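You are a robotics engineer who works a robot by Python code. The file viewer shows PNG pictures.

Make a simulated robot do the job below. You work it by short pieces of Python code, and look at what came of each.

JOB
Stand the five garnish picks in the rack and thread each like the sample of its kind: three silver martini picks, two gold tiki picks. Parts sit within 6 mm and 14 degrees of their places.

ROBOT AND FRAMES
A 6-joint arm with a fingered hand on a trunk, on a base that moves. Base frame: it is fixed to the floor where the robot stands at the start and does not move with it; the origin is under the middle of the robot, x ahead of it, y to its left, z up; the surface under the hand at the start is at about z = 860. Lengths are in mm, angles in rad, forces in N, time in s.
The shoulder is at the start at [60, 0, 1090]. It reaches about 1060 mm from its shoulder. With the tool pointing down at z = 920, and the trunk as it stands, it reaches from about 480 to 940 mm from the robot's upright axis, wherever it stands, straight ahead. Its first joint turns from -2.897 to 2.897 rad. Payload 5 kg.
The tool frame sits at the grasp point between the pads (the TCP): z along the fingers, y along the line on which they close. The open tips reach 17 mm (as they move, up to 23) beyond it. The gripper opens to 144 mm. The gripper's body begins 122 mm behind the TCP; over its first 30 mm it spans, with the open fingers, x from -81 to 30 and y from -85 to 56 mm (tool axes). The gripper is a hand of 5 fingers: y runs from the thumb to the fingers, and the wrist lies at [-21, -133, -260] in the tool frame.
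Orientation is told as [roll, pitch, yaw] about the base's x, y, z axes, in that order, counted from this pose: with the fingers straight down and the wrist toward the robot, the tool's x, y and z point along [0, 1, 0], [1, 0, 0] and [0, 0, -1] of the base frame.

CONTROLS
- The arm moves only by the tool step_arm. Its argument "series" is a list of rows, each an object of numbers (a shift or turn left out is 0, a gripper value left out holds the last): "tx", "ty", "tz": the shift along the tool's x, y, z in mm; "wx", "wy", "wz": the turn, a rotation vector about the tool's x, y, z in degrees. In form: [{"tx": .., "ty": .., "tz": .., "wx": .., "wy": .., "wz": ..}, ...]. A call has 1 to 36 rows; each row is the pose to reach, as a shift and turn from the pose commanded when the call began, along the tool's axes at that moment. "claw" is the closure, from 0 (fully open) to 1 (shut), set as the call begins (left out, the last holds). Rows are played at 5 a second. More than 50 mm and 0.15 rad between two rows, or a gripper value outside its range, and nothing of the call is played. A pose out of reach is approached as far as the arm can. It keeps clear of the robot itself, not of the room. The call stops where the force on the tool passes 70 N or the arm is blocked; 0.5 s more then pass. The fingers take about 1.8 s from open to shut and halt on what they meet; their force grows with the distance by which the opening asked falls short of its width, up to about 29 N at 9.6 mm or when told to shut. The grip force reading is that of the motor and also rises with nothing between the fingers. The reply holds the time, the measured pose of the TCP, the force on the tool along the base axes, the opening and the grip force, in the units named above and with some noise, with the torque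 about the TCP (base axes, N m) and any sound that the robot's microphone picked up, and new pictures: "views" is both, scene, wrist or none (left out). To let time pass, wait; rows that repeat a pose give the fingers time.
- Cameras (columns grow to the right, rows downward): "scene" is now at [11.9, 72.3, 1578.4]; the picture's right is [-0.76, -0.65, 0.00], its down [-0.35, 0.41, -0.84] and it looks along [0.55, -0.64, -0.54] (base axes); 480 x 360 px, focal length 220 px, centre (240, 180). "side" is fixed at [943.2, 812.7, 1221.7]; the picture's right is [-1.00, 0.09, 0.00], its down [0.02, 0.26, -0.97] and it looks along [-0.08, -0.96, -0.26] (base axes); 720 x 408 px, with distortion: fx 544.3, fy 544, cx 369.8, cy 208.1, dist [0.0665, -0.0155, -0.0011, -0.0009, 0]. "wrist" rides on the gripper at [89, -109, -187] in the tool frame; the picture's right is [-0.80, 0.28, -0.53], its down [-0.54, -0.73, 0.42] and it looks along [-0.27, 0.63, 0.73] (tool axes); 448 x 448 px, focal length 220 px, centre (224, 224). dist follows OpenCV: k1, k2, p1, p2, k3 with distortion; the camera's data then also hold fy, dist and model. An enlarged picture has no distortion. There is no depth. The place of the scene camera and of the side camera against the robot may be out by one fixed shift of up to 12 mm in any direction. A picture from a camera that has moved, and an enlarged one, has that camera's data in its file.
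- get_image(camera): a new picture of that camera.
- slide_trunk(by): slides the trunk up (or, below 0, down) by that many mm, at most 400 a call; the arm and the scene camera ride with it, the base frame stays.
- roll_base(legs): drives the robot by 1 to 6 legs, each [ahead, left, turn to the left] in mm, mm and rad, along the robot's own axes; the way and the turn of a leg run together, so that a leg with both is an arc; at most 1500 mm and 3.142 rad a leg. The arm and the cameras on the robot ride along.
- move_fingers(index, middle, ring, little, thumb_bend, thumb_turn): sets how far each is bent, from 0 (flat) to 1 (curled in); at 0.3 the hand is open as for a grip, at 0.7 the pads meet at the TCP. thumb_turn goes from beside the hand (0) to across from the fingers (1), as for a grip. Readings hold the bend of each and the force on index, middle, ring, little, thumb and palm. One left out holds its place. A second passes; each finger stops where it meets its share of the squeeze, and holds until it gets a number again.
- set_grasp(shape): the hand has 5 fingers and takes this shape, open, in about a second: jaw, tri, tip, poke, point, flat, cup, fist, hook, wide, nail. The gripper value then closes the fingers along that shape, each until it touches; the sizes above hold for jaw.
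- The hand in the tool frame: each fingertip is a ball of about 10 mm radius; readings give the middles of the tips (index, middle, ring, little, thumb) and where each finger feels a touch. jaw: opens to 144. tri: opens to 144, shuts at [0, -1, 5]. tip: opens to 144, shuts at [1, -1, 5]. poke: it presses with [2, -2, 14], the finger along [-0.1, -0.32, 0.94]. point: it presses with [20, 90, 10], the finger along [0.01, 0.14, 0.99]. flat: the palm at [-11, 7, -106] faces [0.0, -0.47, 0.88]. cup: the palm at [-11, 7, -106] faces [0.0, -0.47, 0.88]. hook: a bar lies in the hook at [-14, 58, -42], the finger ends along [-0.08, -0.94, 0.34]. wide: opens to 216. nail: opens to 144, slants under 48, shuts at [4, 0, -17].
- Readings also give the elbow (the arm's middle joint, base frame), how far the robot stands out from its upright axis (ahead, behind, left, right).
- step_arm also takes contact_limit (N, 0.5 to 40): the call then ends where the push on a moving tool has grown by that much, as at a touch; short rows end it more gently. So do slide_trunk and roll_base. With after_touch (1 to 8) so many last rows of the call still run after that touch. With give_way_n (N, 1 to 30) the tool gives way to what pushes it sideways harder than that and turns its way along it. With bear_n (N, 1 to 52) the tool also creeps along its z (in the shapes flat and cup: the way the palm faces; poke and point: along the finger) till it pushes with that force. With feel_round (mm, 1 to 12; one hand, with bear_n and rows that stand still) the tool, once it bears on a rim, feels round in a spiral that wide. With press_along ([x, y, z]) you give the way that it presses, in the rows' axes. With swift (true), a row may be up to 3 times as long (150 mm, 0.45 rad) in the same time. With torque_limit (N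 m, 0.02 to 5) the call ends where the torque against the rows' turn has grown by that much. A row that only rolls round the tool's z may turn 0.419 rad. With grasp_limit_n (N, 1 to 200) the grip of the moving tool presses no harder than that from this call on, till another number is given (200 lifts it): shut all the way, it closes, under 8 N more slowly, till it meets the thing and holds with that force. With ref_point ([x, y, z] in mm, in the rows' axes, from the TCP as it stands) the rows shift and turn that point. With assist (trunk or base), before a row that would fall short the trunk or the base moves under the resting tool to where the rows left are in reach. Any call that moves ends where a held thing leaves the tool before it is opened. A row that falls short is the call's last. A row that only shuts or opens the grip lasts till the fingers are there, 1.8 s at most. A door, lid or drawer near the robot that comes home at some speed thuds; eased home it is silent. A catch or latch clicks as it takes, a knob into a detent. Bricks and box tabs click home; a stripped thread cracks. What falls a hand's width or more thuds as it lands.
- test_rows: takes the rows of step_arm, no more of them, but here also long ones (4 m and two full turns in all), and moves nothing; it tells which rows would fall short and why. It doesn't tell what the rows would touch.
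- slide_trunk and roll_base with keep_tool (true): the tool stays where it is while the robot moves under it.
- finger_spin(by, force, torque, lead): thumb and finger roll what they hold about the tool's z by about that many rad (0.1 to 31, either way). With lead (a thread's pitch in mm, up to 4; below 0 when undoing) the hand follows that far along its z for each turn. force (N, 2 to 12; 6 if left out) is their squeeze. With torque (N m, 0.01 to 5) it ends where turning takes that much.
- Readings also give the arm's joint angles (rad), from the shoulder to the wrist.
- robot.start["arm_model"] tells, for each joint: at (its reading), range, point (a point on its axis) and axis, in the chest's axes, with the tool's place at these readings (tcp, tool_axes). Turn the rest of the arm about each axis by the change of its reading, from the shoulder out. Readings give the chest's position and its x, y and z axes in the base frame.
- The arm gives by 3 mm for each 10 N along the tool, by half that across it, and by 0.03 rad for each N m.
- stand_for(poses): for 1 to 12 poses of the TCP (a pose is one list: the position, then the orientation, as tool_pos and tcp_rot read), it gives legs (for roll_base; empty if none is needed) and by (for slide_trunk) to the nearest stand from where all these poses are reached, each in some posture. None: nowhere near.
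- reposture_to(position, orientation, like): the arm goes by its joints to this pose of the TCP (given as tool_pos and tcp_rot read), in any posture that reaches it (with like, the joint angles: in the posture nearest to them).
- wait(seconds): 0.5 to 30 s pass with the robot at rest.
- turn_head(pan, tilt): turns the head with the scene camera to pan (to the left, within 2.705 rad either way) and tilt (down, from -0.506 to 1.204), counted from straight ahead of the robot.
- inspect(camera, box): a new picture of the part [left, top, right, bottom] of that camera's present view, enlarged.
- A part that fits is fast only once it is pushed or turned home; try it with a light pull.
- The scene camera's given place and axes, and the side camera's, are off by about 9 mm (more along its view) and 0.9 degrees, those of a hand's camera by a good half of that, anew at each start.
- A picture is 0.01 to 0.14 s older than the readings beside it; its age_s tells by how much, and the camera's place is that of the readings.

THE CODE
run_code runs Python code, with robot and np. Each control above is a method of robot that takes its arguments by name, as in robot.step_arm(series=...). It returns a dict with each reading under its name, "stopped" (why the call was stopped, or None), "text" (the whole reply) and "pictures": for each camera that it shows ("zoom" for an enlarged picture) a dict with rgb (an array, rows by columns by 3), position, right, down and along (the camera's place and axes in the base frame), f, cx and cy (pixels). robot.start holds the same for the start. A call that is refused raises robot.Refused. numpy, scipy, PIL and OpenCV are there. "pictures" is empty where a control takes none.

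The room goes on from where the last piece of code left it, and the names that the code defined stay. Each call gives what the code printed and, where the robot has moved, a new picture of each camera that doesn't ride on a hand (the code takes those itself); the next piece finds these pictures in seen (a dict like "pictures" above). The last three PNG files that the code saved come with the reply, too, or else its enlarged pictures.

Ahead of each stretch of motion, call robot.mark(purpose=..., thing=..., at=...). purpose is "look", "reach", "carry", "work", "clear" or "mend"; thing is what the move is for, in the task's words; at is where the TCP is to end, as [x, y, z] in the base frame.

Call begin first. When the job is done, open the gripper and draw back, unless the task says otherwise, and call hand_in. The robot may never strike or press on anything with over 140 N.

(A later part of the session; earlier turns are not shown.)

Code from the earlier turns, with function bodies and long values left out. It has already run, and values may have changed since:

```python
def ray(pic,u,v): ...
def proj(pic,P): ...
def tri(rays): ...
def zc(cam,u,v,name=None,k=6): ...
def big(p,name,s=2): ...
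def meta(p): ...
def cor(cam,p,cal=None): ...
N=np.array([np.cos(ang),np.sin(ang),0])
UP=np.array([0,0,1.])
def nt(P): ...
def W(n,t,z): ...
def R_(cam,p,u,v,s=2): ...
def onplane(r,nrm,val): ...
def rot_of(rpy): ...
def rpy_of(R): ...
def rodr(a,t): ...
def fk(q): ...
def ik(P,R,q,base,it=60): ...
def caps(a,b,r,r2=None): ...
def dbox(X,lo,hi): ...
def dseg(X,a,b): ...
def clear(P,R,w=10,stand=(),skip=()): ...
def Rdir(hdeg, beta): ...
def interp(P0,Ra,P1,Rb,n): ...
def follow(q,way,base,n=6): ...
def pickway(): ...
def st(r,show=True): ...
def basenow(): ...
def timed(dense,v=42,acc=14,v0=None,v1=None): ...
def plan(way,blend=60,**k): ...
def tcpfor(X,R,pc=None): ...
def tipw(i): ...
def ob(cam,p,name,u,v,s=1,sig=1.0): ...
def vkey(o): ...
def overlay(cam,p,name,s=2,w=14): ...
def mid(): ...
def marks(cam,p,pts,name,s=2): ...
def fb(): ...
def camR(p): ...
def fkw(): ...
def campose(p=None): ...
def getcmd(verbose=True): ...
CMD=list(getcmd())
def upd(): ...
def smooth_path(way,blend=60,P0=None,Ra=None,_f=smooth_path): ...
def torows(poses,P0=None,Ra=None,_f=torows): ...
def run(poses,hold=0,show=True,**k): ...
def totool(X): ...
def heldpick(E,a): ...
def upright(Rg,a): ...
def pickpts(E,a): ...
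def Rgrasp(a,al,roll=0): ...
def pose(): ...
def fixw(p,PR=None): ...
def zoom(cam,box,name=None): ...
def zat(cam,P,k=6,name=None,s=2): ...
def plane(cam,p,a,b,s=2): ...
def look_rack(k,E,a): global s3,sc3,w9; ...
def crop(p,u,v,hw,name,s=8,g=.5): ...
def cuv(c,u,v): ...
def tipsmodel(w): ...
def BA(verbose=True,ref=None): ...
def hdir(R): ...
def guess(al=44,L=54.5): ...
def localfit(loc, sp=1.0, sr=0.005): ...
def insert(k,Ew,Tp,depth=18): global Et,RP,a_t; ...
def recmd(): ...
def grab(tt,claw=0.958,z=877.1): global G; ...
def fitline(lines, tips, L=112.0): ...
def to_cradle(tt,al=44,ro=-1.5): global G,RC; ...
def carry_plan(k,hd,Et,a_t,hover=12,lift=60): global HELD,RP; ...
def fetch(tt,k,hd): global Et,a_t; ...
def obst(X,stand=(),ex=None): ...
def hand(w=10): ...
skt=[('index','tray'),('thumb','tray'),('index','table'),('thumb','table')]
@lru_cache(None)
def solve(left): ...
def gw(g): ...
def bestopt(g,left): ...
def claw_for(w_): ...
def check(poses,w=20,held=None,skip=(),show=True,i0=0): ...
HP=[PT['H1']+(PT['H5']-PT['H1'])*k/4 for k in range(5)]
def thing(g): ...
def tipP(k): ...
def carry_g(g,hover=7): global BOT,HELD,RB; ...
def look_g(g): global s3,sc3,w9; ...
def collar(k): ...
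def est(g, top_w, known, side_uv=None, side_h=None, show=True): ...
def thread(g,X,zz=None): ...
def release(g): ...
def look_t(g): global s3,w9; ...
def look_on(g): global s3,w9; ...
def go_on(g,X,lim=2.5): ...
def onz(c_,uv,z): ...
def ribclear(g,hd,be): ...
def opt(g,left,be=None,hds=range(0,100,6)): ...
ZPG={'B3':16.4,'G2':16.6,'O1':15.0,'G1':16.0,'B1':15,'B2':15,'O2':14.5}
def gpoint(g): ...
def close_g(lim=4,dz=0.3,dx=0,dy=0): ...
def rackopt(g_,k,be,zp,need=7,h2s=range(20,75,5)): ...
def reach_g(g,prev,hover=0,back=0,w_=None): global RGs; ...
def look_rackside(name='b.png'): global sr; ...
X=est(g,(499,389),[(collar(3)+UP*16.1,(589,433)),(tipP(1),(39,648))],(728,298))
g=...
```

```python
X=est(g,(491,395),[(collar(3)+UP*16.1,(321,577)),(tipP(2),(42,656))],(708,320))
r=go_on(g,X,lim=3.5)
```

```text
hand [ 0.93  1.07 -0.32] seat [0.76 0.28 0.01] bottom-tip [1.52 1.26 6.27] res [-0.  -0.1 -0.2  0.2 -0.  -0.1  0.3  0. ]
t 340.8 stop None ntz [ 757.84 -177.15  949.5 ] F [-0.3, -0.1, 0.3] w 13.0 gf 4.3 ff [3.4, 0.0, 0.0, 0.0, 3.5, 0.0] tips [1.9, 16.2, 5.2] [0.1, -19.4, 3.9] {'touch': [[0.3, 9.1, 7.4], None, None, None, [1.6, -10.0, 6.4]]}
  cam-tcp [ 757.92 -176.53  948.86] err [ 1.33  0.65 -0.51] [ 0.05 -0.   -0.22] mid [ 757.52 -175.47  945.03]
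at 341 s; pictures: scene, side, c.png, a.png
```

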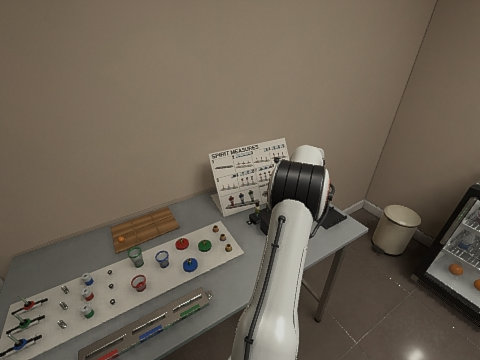

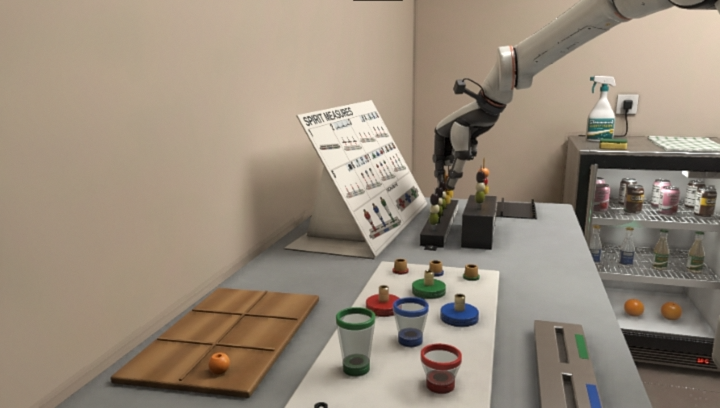

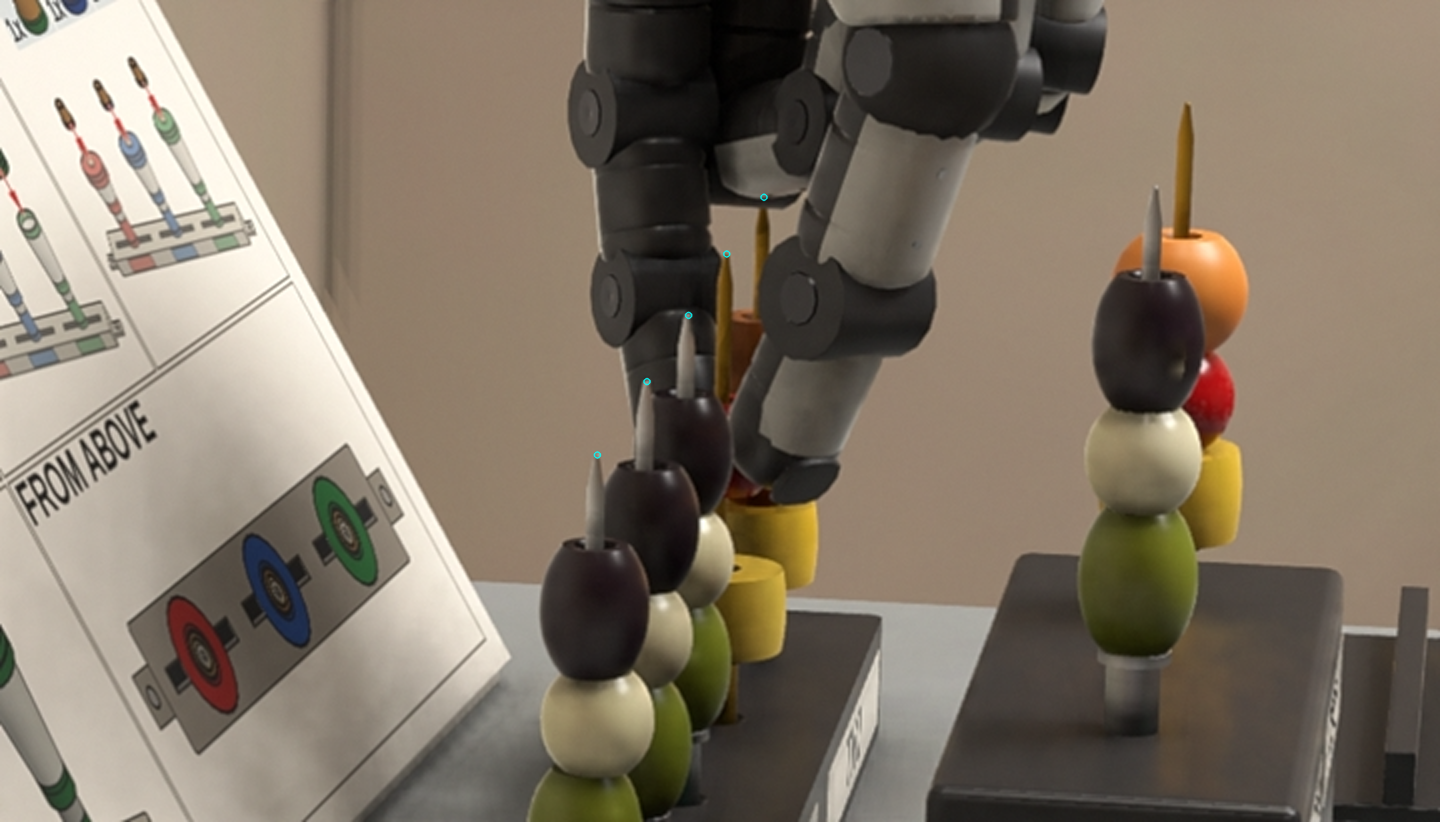

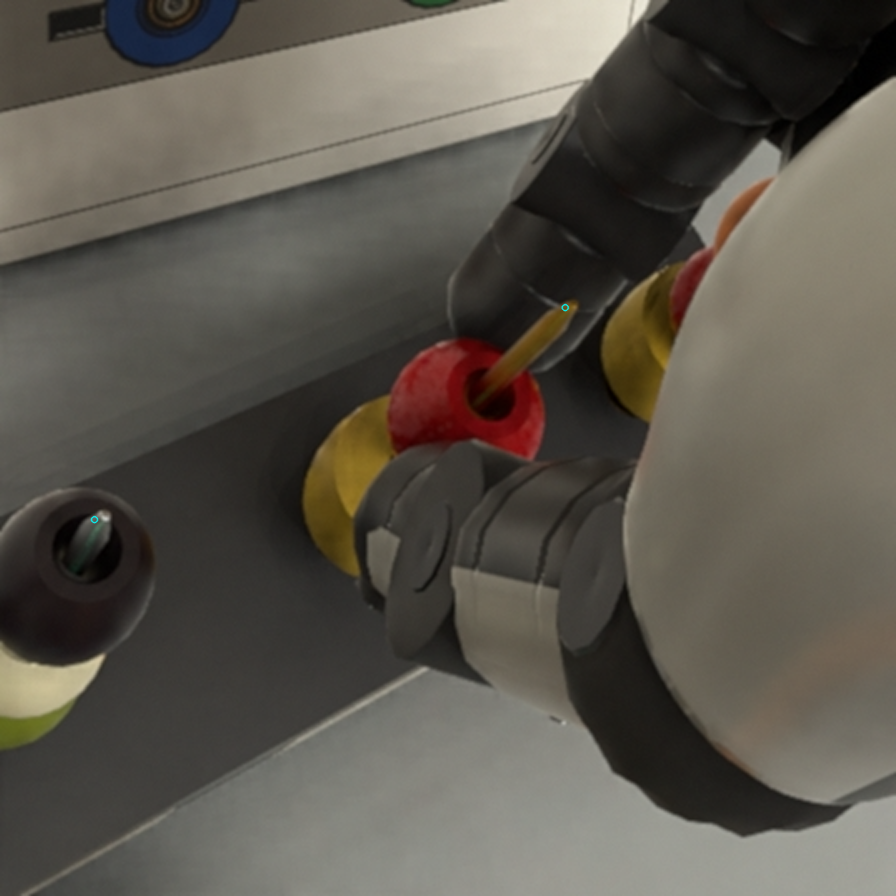

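```python
if release(g):
    prev,g=g,'O2'
    if reach_g(g,prev,w_=32): look_rackside(); look_t(g)
```

```text
t 342.3 stop None ntz [ 757.93 -177.11  949.7 ] F [-0.9, 0.7, -0.4] w 26.6 gf 0.1 ff [0.0, 0.1, 0.0, 0.0, 0.1, 0.0] tips [-0.2, 25.1, 6.1] [0.1, -25.3, 4.0] {}
  cam-tcp [ 757.94 -176.53  949.06] err [ 1.36  0.65 -0.3 ] [ 0.05 -0.01 -0.23] mid [ 757.96 -177.54  944.33]
rows 25 ikerr 0.0 sv 63 dj 0.18 clear [(16.2, 'curl', 'p4', 0), (24.6, 'thumb', 'p2', 1)] held [(99,)]
leaves at z 1029.0 1029.0 19.9
t 348.5 stop None ntz [930.38 556.65 889.3 ] F [-0.7, 0.1, -0.1] w 29.4 gf 0.0 ff [0.0, 0.0, 0.0, 0.0, 0.1, 0.0] tips [-0.2, 25.1, 6.1] [0.6, -26.7, 3.8] {}
  cam-tcp [931.38 556.02 890.35] err [ 1.98 -1.12  1.72] [-0.1   0.08 -0.08] mid [930.52 557.43 883.74]
drift [-1.11  0.33 -0.89] 0.08
at 348 s; pictures: scene, side, b.png, a.png, c.png
```

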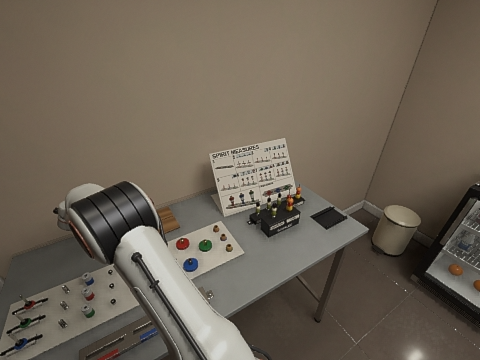

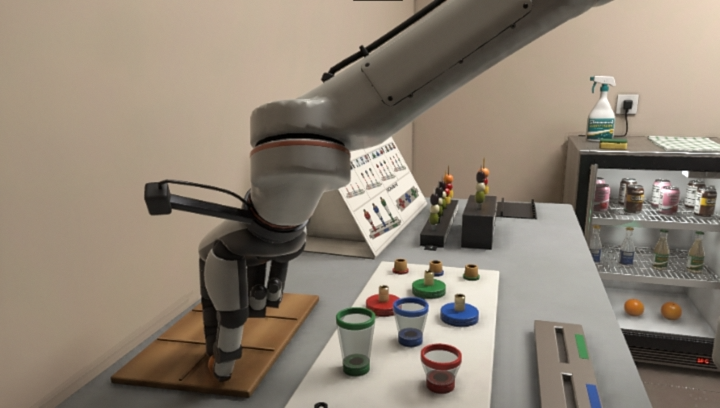

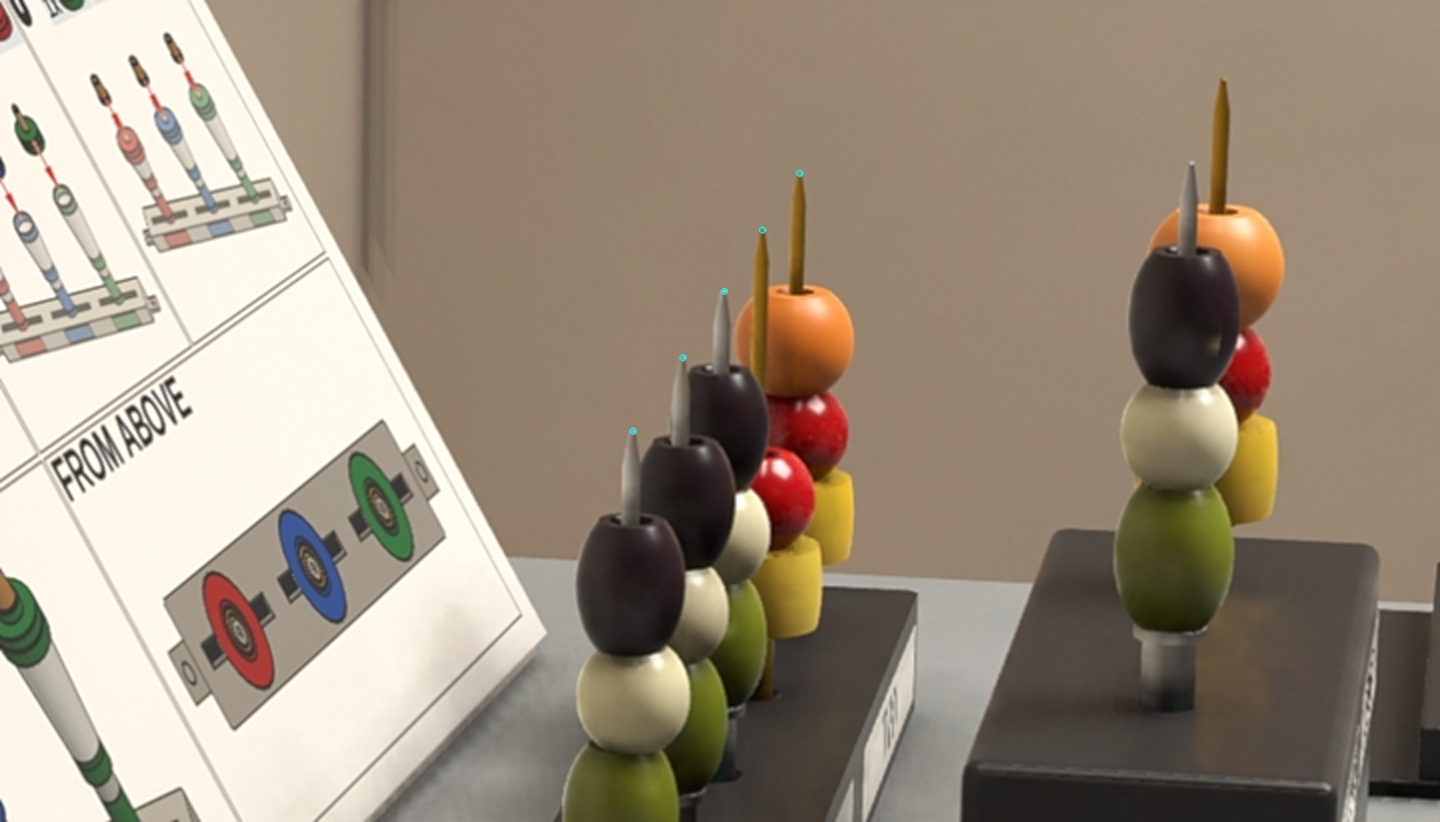

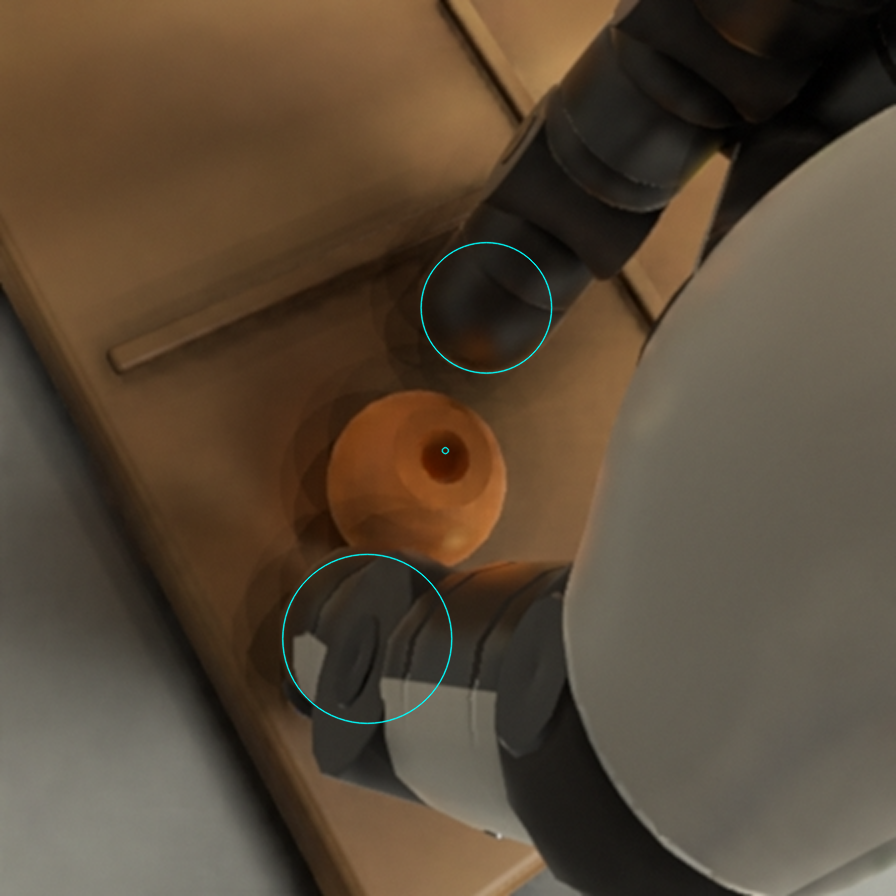

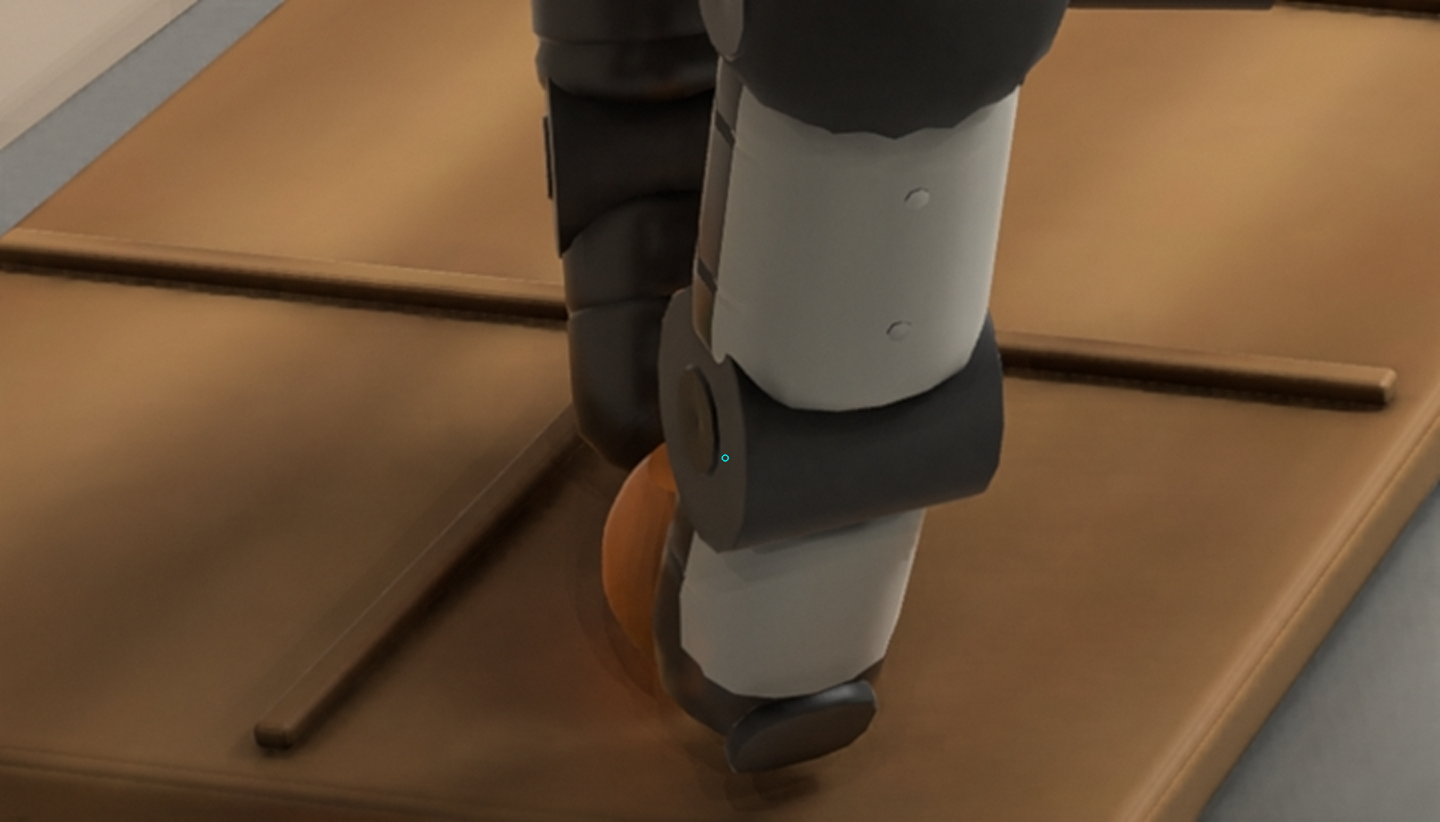

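```python
if close_g(dz=-0.4,dy=-.6) and carry_g(g): look_g(g)
```

```text
t 349.8 stop None ntz [931.77 558.42 889.8 ] F [-1.1, 0.6, 0.4] w 16.9 gf 4.3 ff [3.7, 0.0, 0.0, 0.0, 3.6, 0.0] tips [0.9, 18.2, 6.1] [-0.1, -20.7, 3.9] {'touch': [[1.3, 9.9, 6.3], None, None, None, [-0.8, -11.6, 5.9]]}
  cam-tcp [931.03 557.57 891.2 ] err [1.19 0.23 2.29] [-0.05  0.06 -0.04] mid [930.66 558.39 884.  ]
gap 19.0
rows 23 ikerr 0.0 sv 62 dj 0.18 clear [(18.7, 'thumb', 'p3', 22), (21.2, 'index', 'p3', 21)] held [(4.0, 'p3', 22), (8.5, 'p3', 21)]
t 355.6 stop None ntz [ 757.29 -175.32 1003.2 ] F [0.8, 0.3, 0.2] w 16.4 gf 4.2 ff [3.5, 0.0, 0.0, 0.0, 3.3, 0.0] tips [0.4, 17.5, 6.0] [1.0, -20.7, 4.3] {'touch': [[2.0, 10.7, 6.7], None, None, None, [0.3, -11.2, 6.1]]}
  cam-tcp [ 758.66 -174.89 1004.21] err [-0.36  0.63  0.75] [-0.08  0.05 -0.22] mid [ 759.81 -174.01  998.47]
drift [-0.06 -0.43  0.47] 0.15
at 356 s; pictures: scene, side, a.png, c.png, b.png
```

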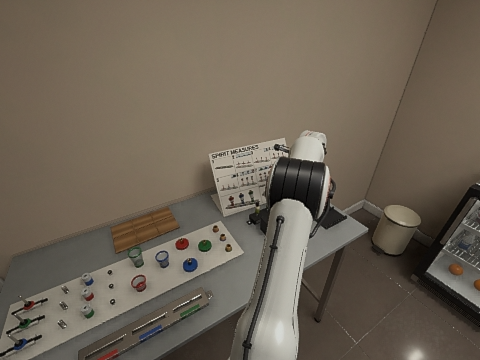

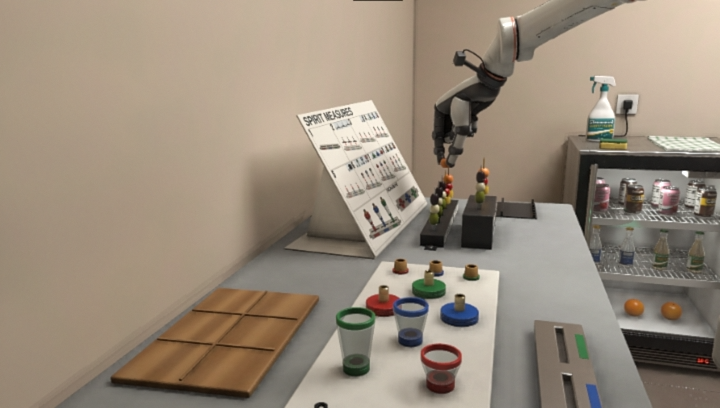

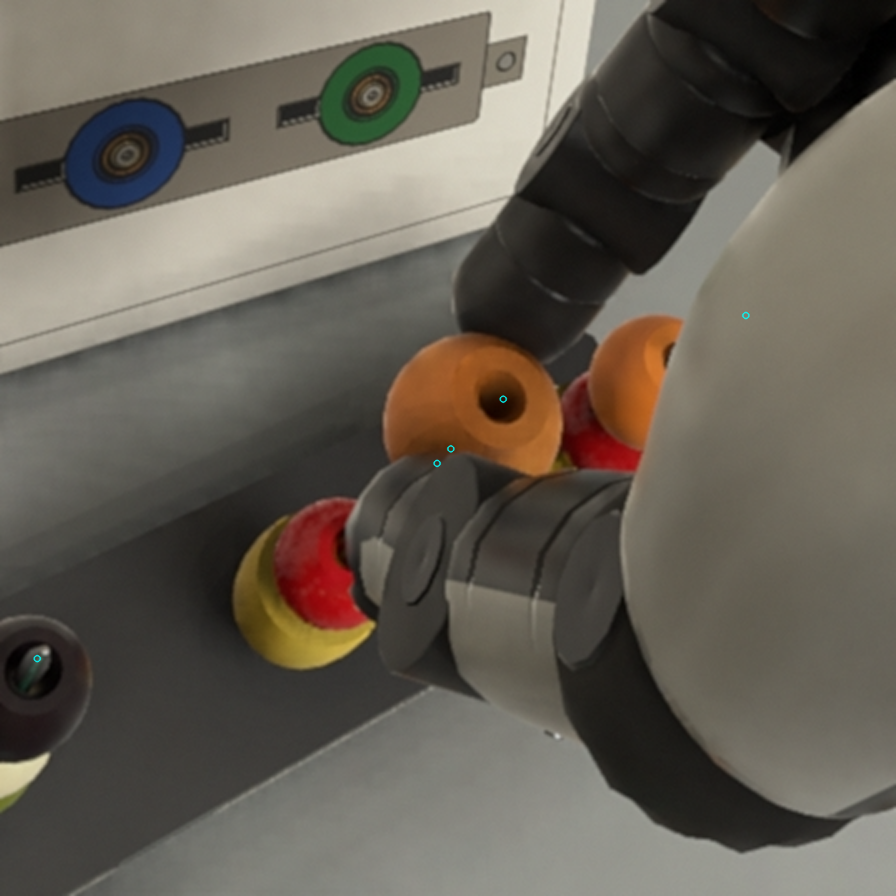

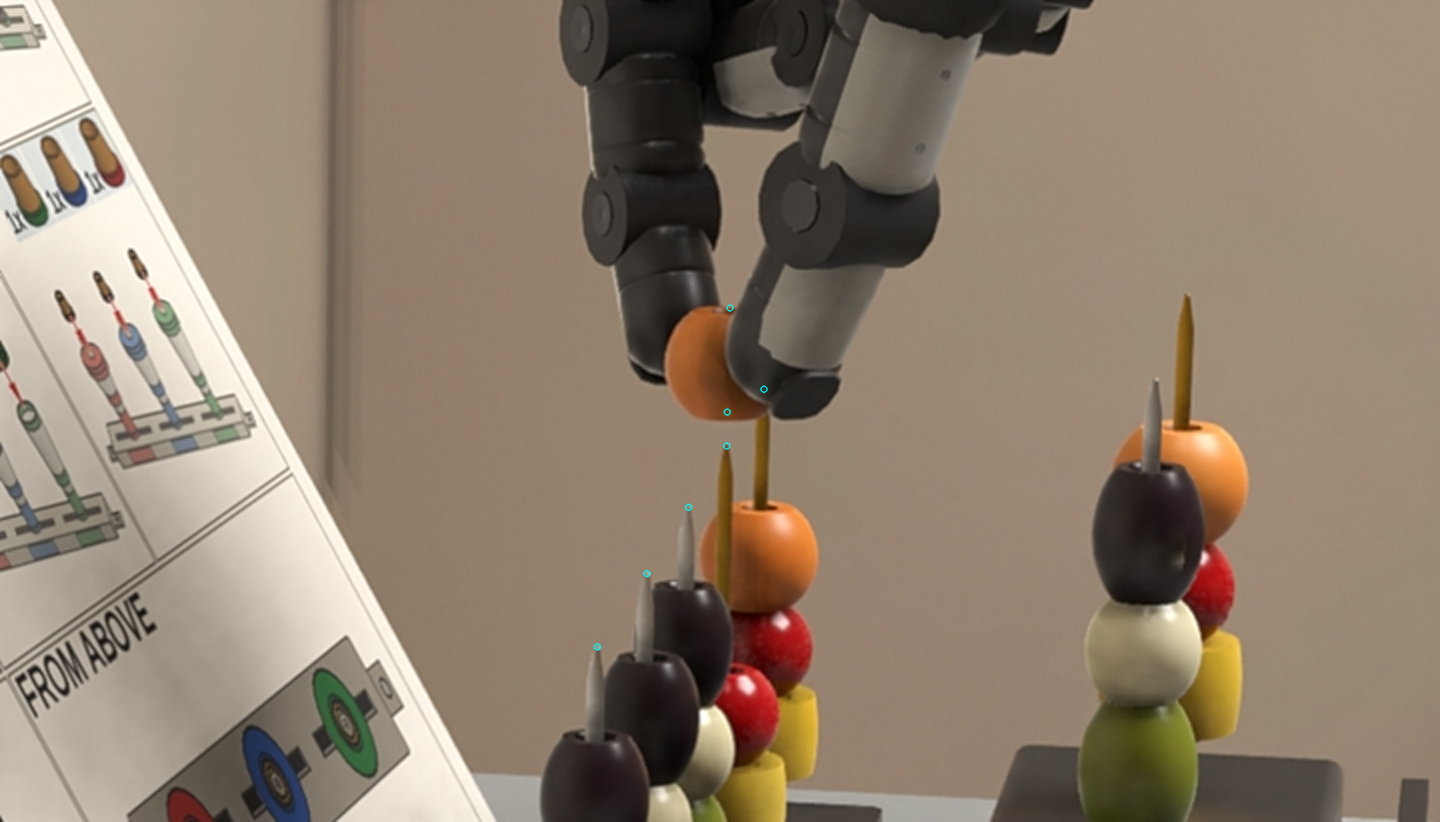

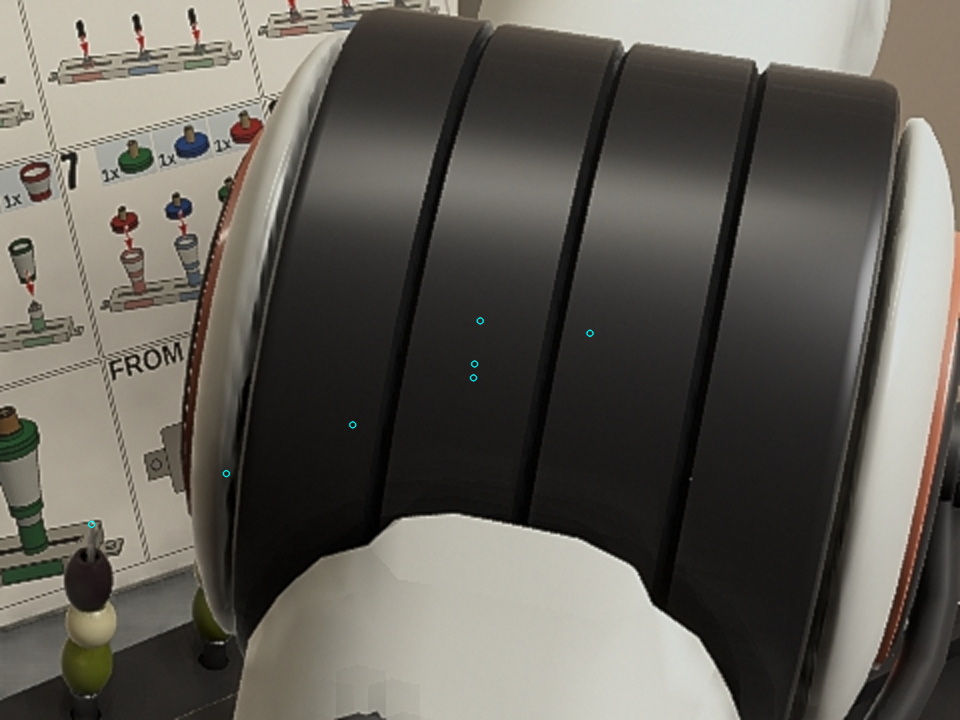

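```python
X=est(g,(501,396),[(collar(3)+UP*16.1,(323,573)),(tipP(2),(45,649))],(727,312))
r=go_on(g,X,lim=3.5)
```

```text
hand [-0.31  1.13 -0.65] seat [0.37 0.26 0.07] bottom-tip [0.19 1.51 5.99] res [-0.1 -0.1 -0.   0.2  0.   0.3  0.4 -0. ]
t 358.4 stop None ntz [ 760.02 -175.52  954.4 ] F [0.5, 0.3, 0.1] w 16.4 gf 3.9 ff [3.3, 0.1, 0.1, 0.0, 3.4, 0.1] tips [0.4, 17.5, 6.0] [1.0, -20.7, 4.3] {'touch': [[2.1, 10.1, 6.5], None, None, None, [0.4, -11.0, 6.4]]}
  cam-tcp [ 760.04 -176.41  954.86] err [1.3  0.47 0.2 ] [-0.01  0.08 -0.24] mid [ 759.53 -175.37  949.67]
at 358 s; pictures: scene, side, c.png, a.png
```

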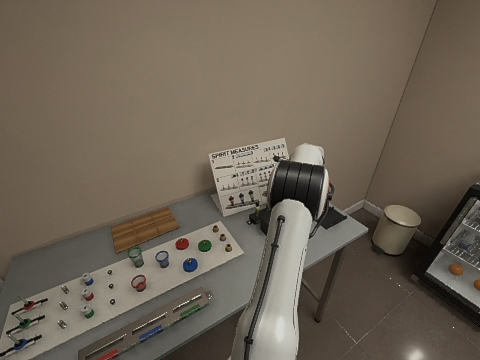

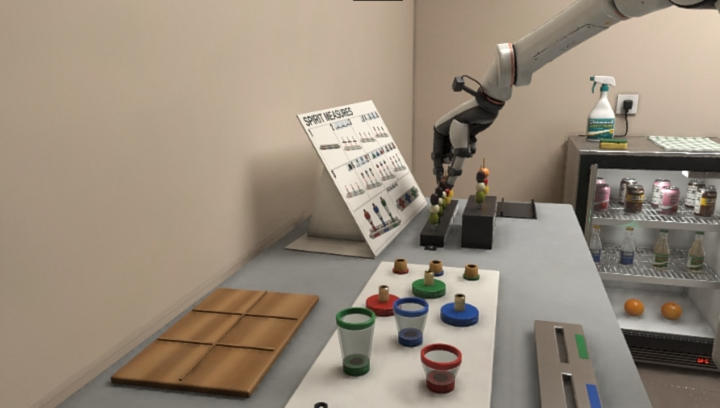

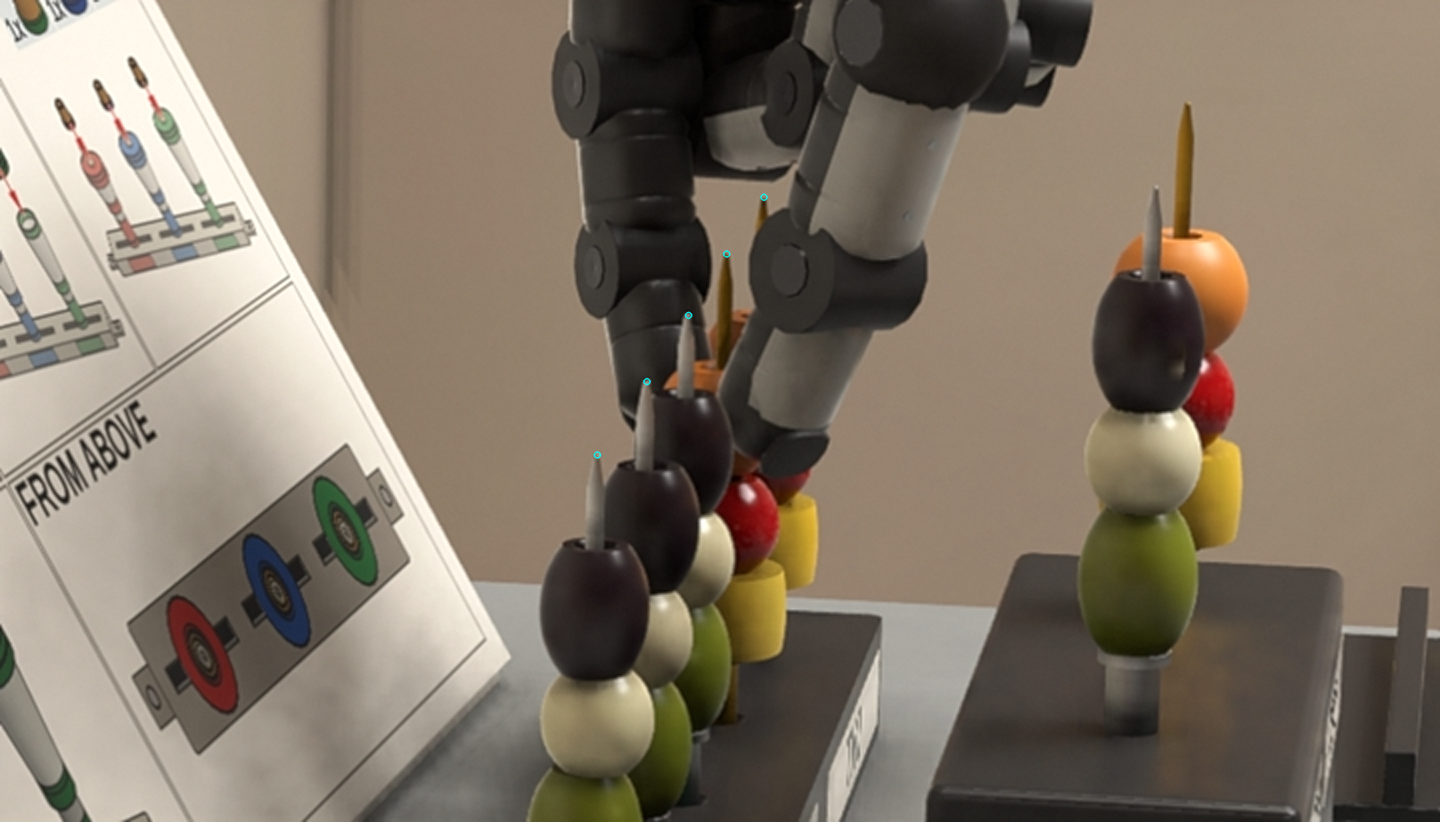

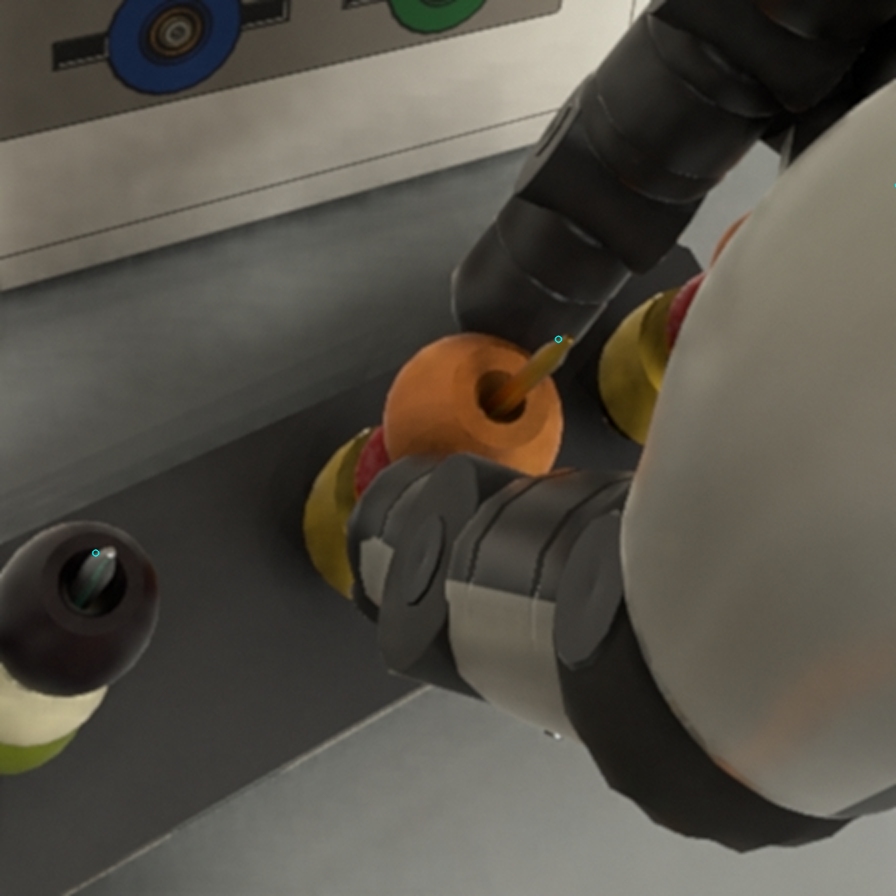

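```python
if release(g):
    R=CMD[1].copy();rest=W(700,260,1110)
    own=[(a_,'p3') for a_ in('index','thumb','curl')]
    pp=plan([(CMD[0]*[1,1,0]+UP*1040,R,35),(W(750,-60,1085),R,60),(rest,R)],v=45,acc=12,v0=11,v1=8)
    i=next(i for i,(P,_) in enumerate(pp) if P[2]>1070)
    c1_,e1_=check(pp[:i+1],w=33,skip=skt+own)
    if c1_>5 and e1_<1:
        robot.mark(purpose='clear',thing='garnish picks in the rack',at=rest.tolist())
        r=run(pp[:i+1])
        p2=plan([(W(745,0,1095),R,60),(rest,R)],v=45,acc=12,v0=20,v1=8)
        c2_,e2_=check(p2,w=144)
        if not r['stopped'] and c2_>10 and e2_<1: r=run(p2,claw=0.0)
    look_rackside('c.png')
    p=zat('scene',HP[2]+UP*45-N*30,k=4);big(p,'a.png',3)
    p=zat('scene',HP[3]+UP*45,k=6);big(p,'b.png',3)
```

```text
t 359.9 stop None ntz [ 759.83 -175.9   954.2 ] F [0.5, -0.2, 0.0] w 30.1 gf 0.1 ff [0.0, 0.0, 0.0, 0.0, 0.1, 0.1] tips [0.0, 26.3, 5.9] [0.2, -27.4, 3.6] {}
  cam-tcp [ 759.89 -176.67  954.66] err [ 1.15  0.21 -0.  ] [-0.    0.09 -0.24] mid [ 759.96 -176.89  949.94]
rows 6 ikerr 0.0 sv 77 dj 0.12 clear [(20.9, 'thumb', 'p2', 0), (24.1, 'thumb', 'p2', 1)] held [(99,)]
t 361.7 stop None ntz [ 750.25  -90.57 1071.6 ] F [0.2, 0.3, -0.3] w 30.1 gf 0.1 ff [0.1, 0.0, 0.1, 0.0, 0.0, 0.0] tips [0.0, 26.3, 5.9] [0.2, -27.4, 3.6] {}
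  cam-tcp [ 751.85  -89.79 1071.18] err [-0.01 -1.1  -1.72] [-0.29  0.11 -0.41] mid [ 753.08  -88.69 1068.18]
rows 12 ikerr 0.0 sv 76 dj 0.12 clear [(42.1, 'thumb', 'sm', 0), (55.2, 'thumb', 'sm', 1)] held [(99,)]
t 365.1 stop None ntz [ 701.74  259.11 1109.  ] F [-1.2, -0.8, 0.3] w 128.7 gf 0.1 ff [0.0, 0.0, 0.1, 0.1, 0.0, 0.0] tips [0.7, 80.4, 3.4] [-0.6, -83.0, 3.5] {}
  cam-tcp [ 700.07  260.6  1109.76] err [ 0.07  0.6  -0.24] [-0.14  0.1  -0.21] mid [ 702.31  258.31 1106.62]
at 371 s; pictures: scene, side, c.png, a.png, b.png
```

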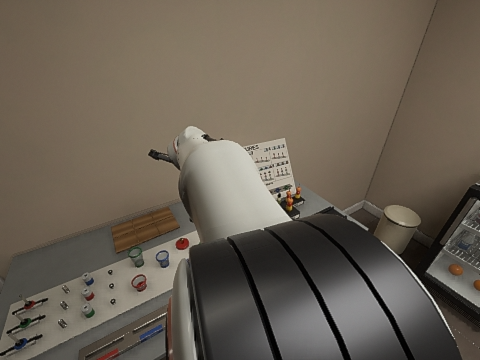

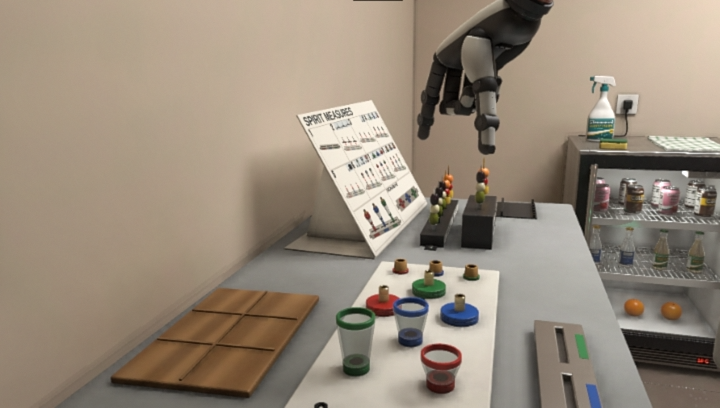

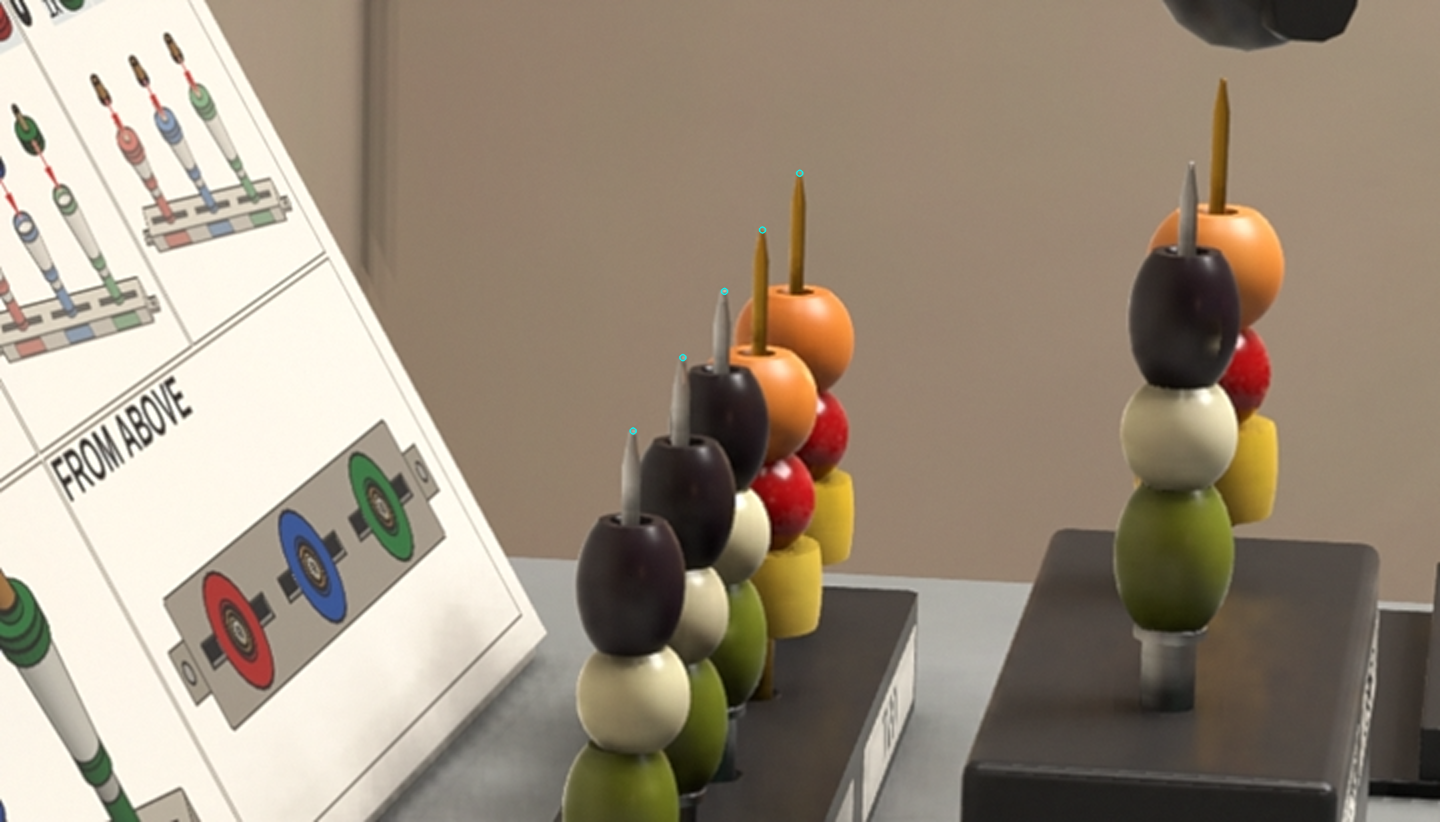

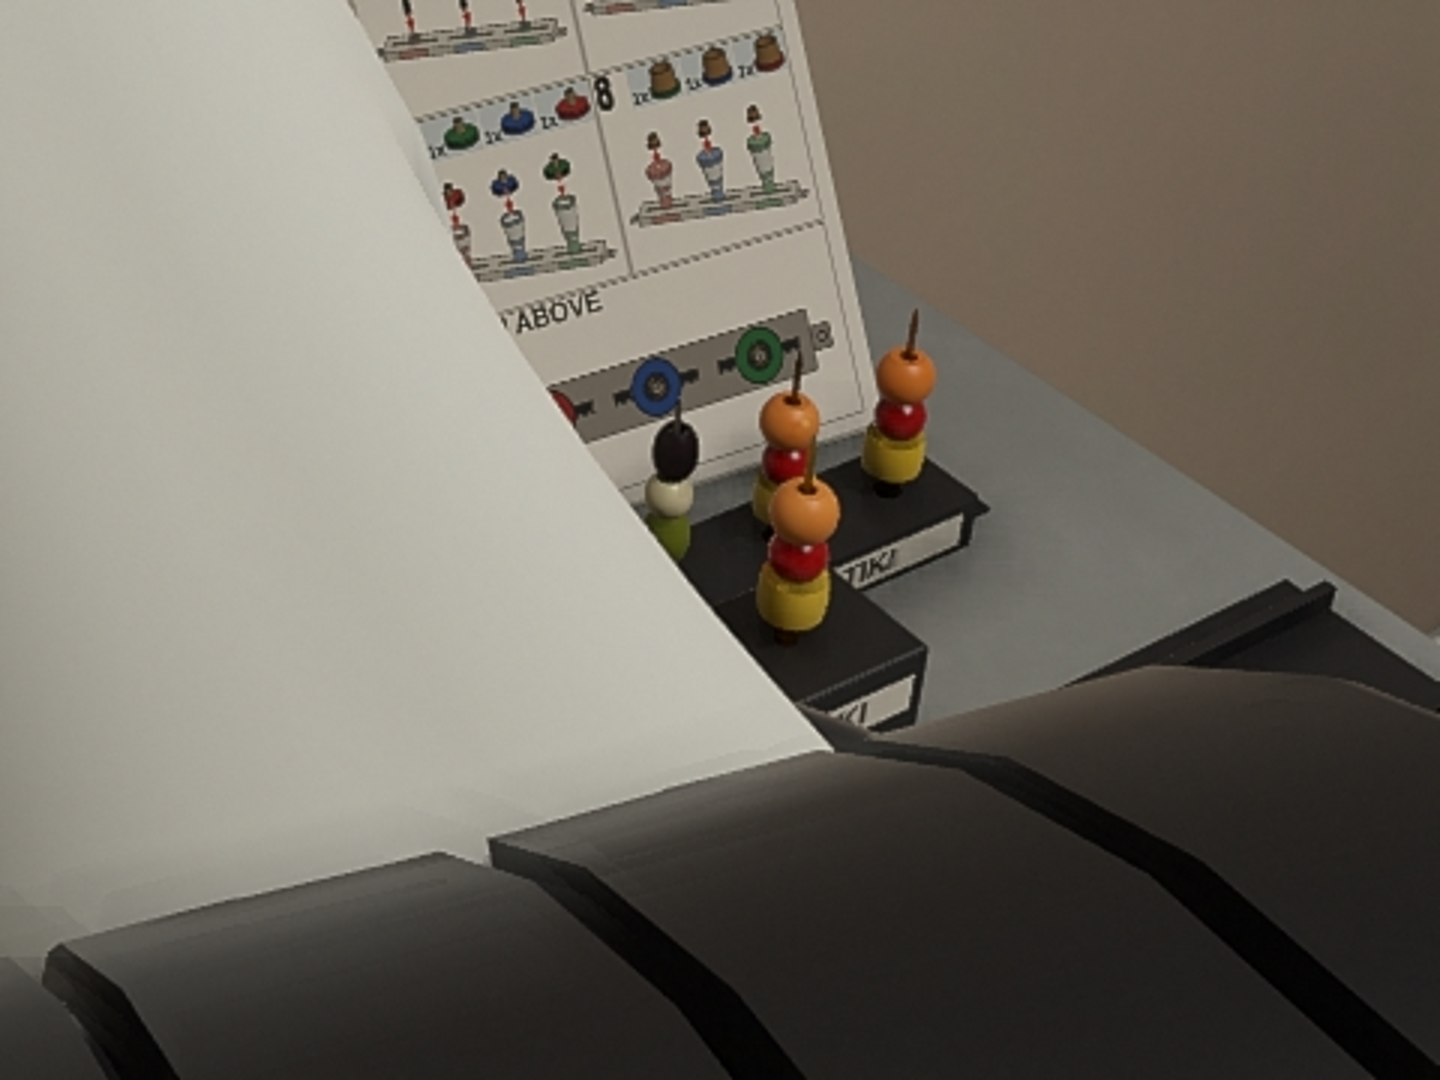

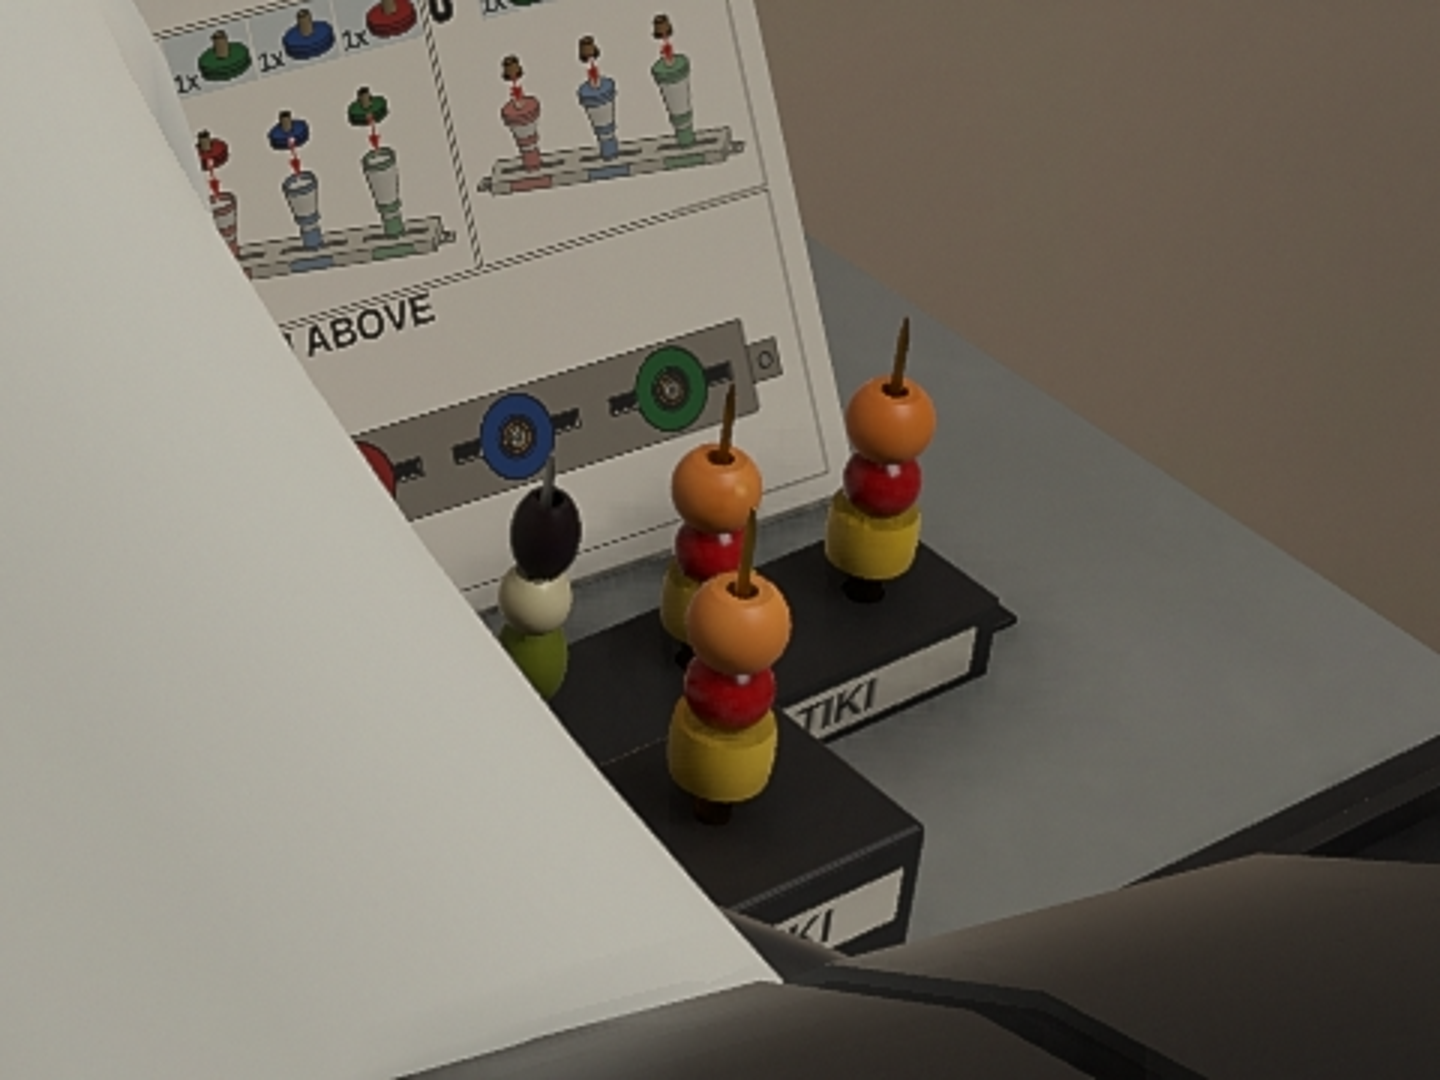

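```python
cs=cor('side',sr)
def zof(uv,P):
    u=(np.array(uv)+.5)/2;d=cs['along']+cs['right']*(u[0]-cs['cx'])/cs['f']+cs['down']*(u[1]-cs['cy'])/cs['f']
    s=((P-cs['position'])[:2]@d[:2])/(d[:2]@d[:2]);return (cs['position']+s*d)[2]
for nm,P,a1,a2 in [('M sample',W(671,-14,1000),(1191,162),(1187,251)),('P1',HP[0],(633,431),(630,521)),('P2',HP[1],(683,357),(680,442)),('P3',HP[2],(724,292),(722,370)),
                   ('T sample',W(671,-98,1000),(1223,78),(1218,211)),('P4',HP[3],(762,230),(759,352)),('P5',HP[4],(799,174),(796,291))]:
    print(nm,'tip z',zof(a1,P).round(1),'bare tip',(zof(a1,P)-zof(a2,P)).round(1))
p=zat('side',HP[1]+UP*40-N*30,k=4.5);big(p,'c.png',2)
p=robot.get_image(camera='wrist')['pictures']['wrist'];big(p,'a.png',2)
```

```text
M sample tip z 1021.8 bare tip 14.8
P1 tip z 976.7 bare tip 15.3
P2 tip z 976.8 bare tip 15.2
P3 tip z 976.5 bare tip 14.6
T sample tip z 1021.7 bare tip 23.7
P4 tip z 976.7 bare tip 23.8
P5 tip z 976.8 bare tip 23.8
at 375 s; pictures: c.png, a.png
```

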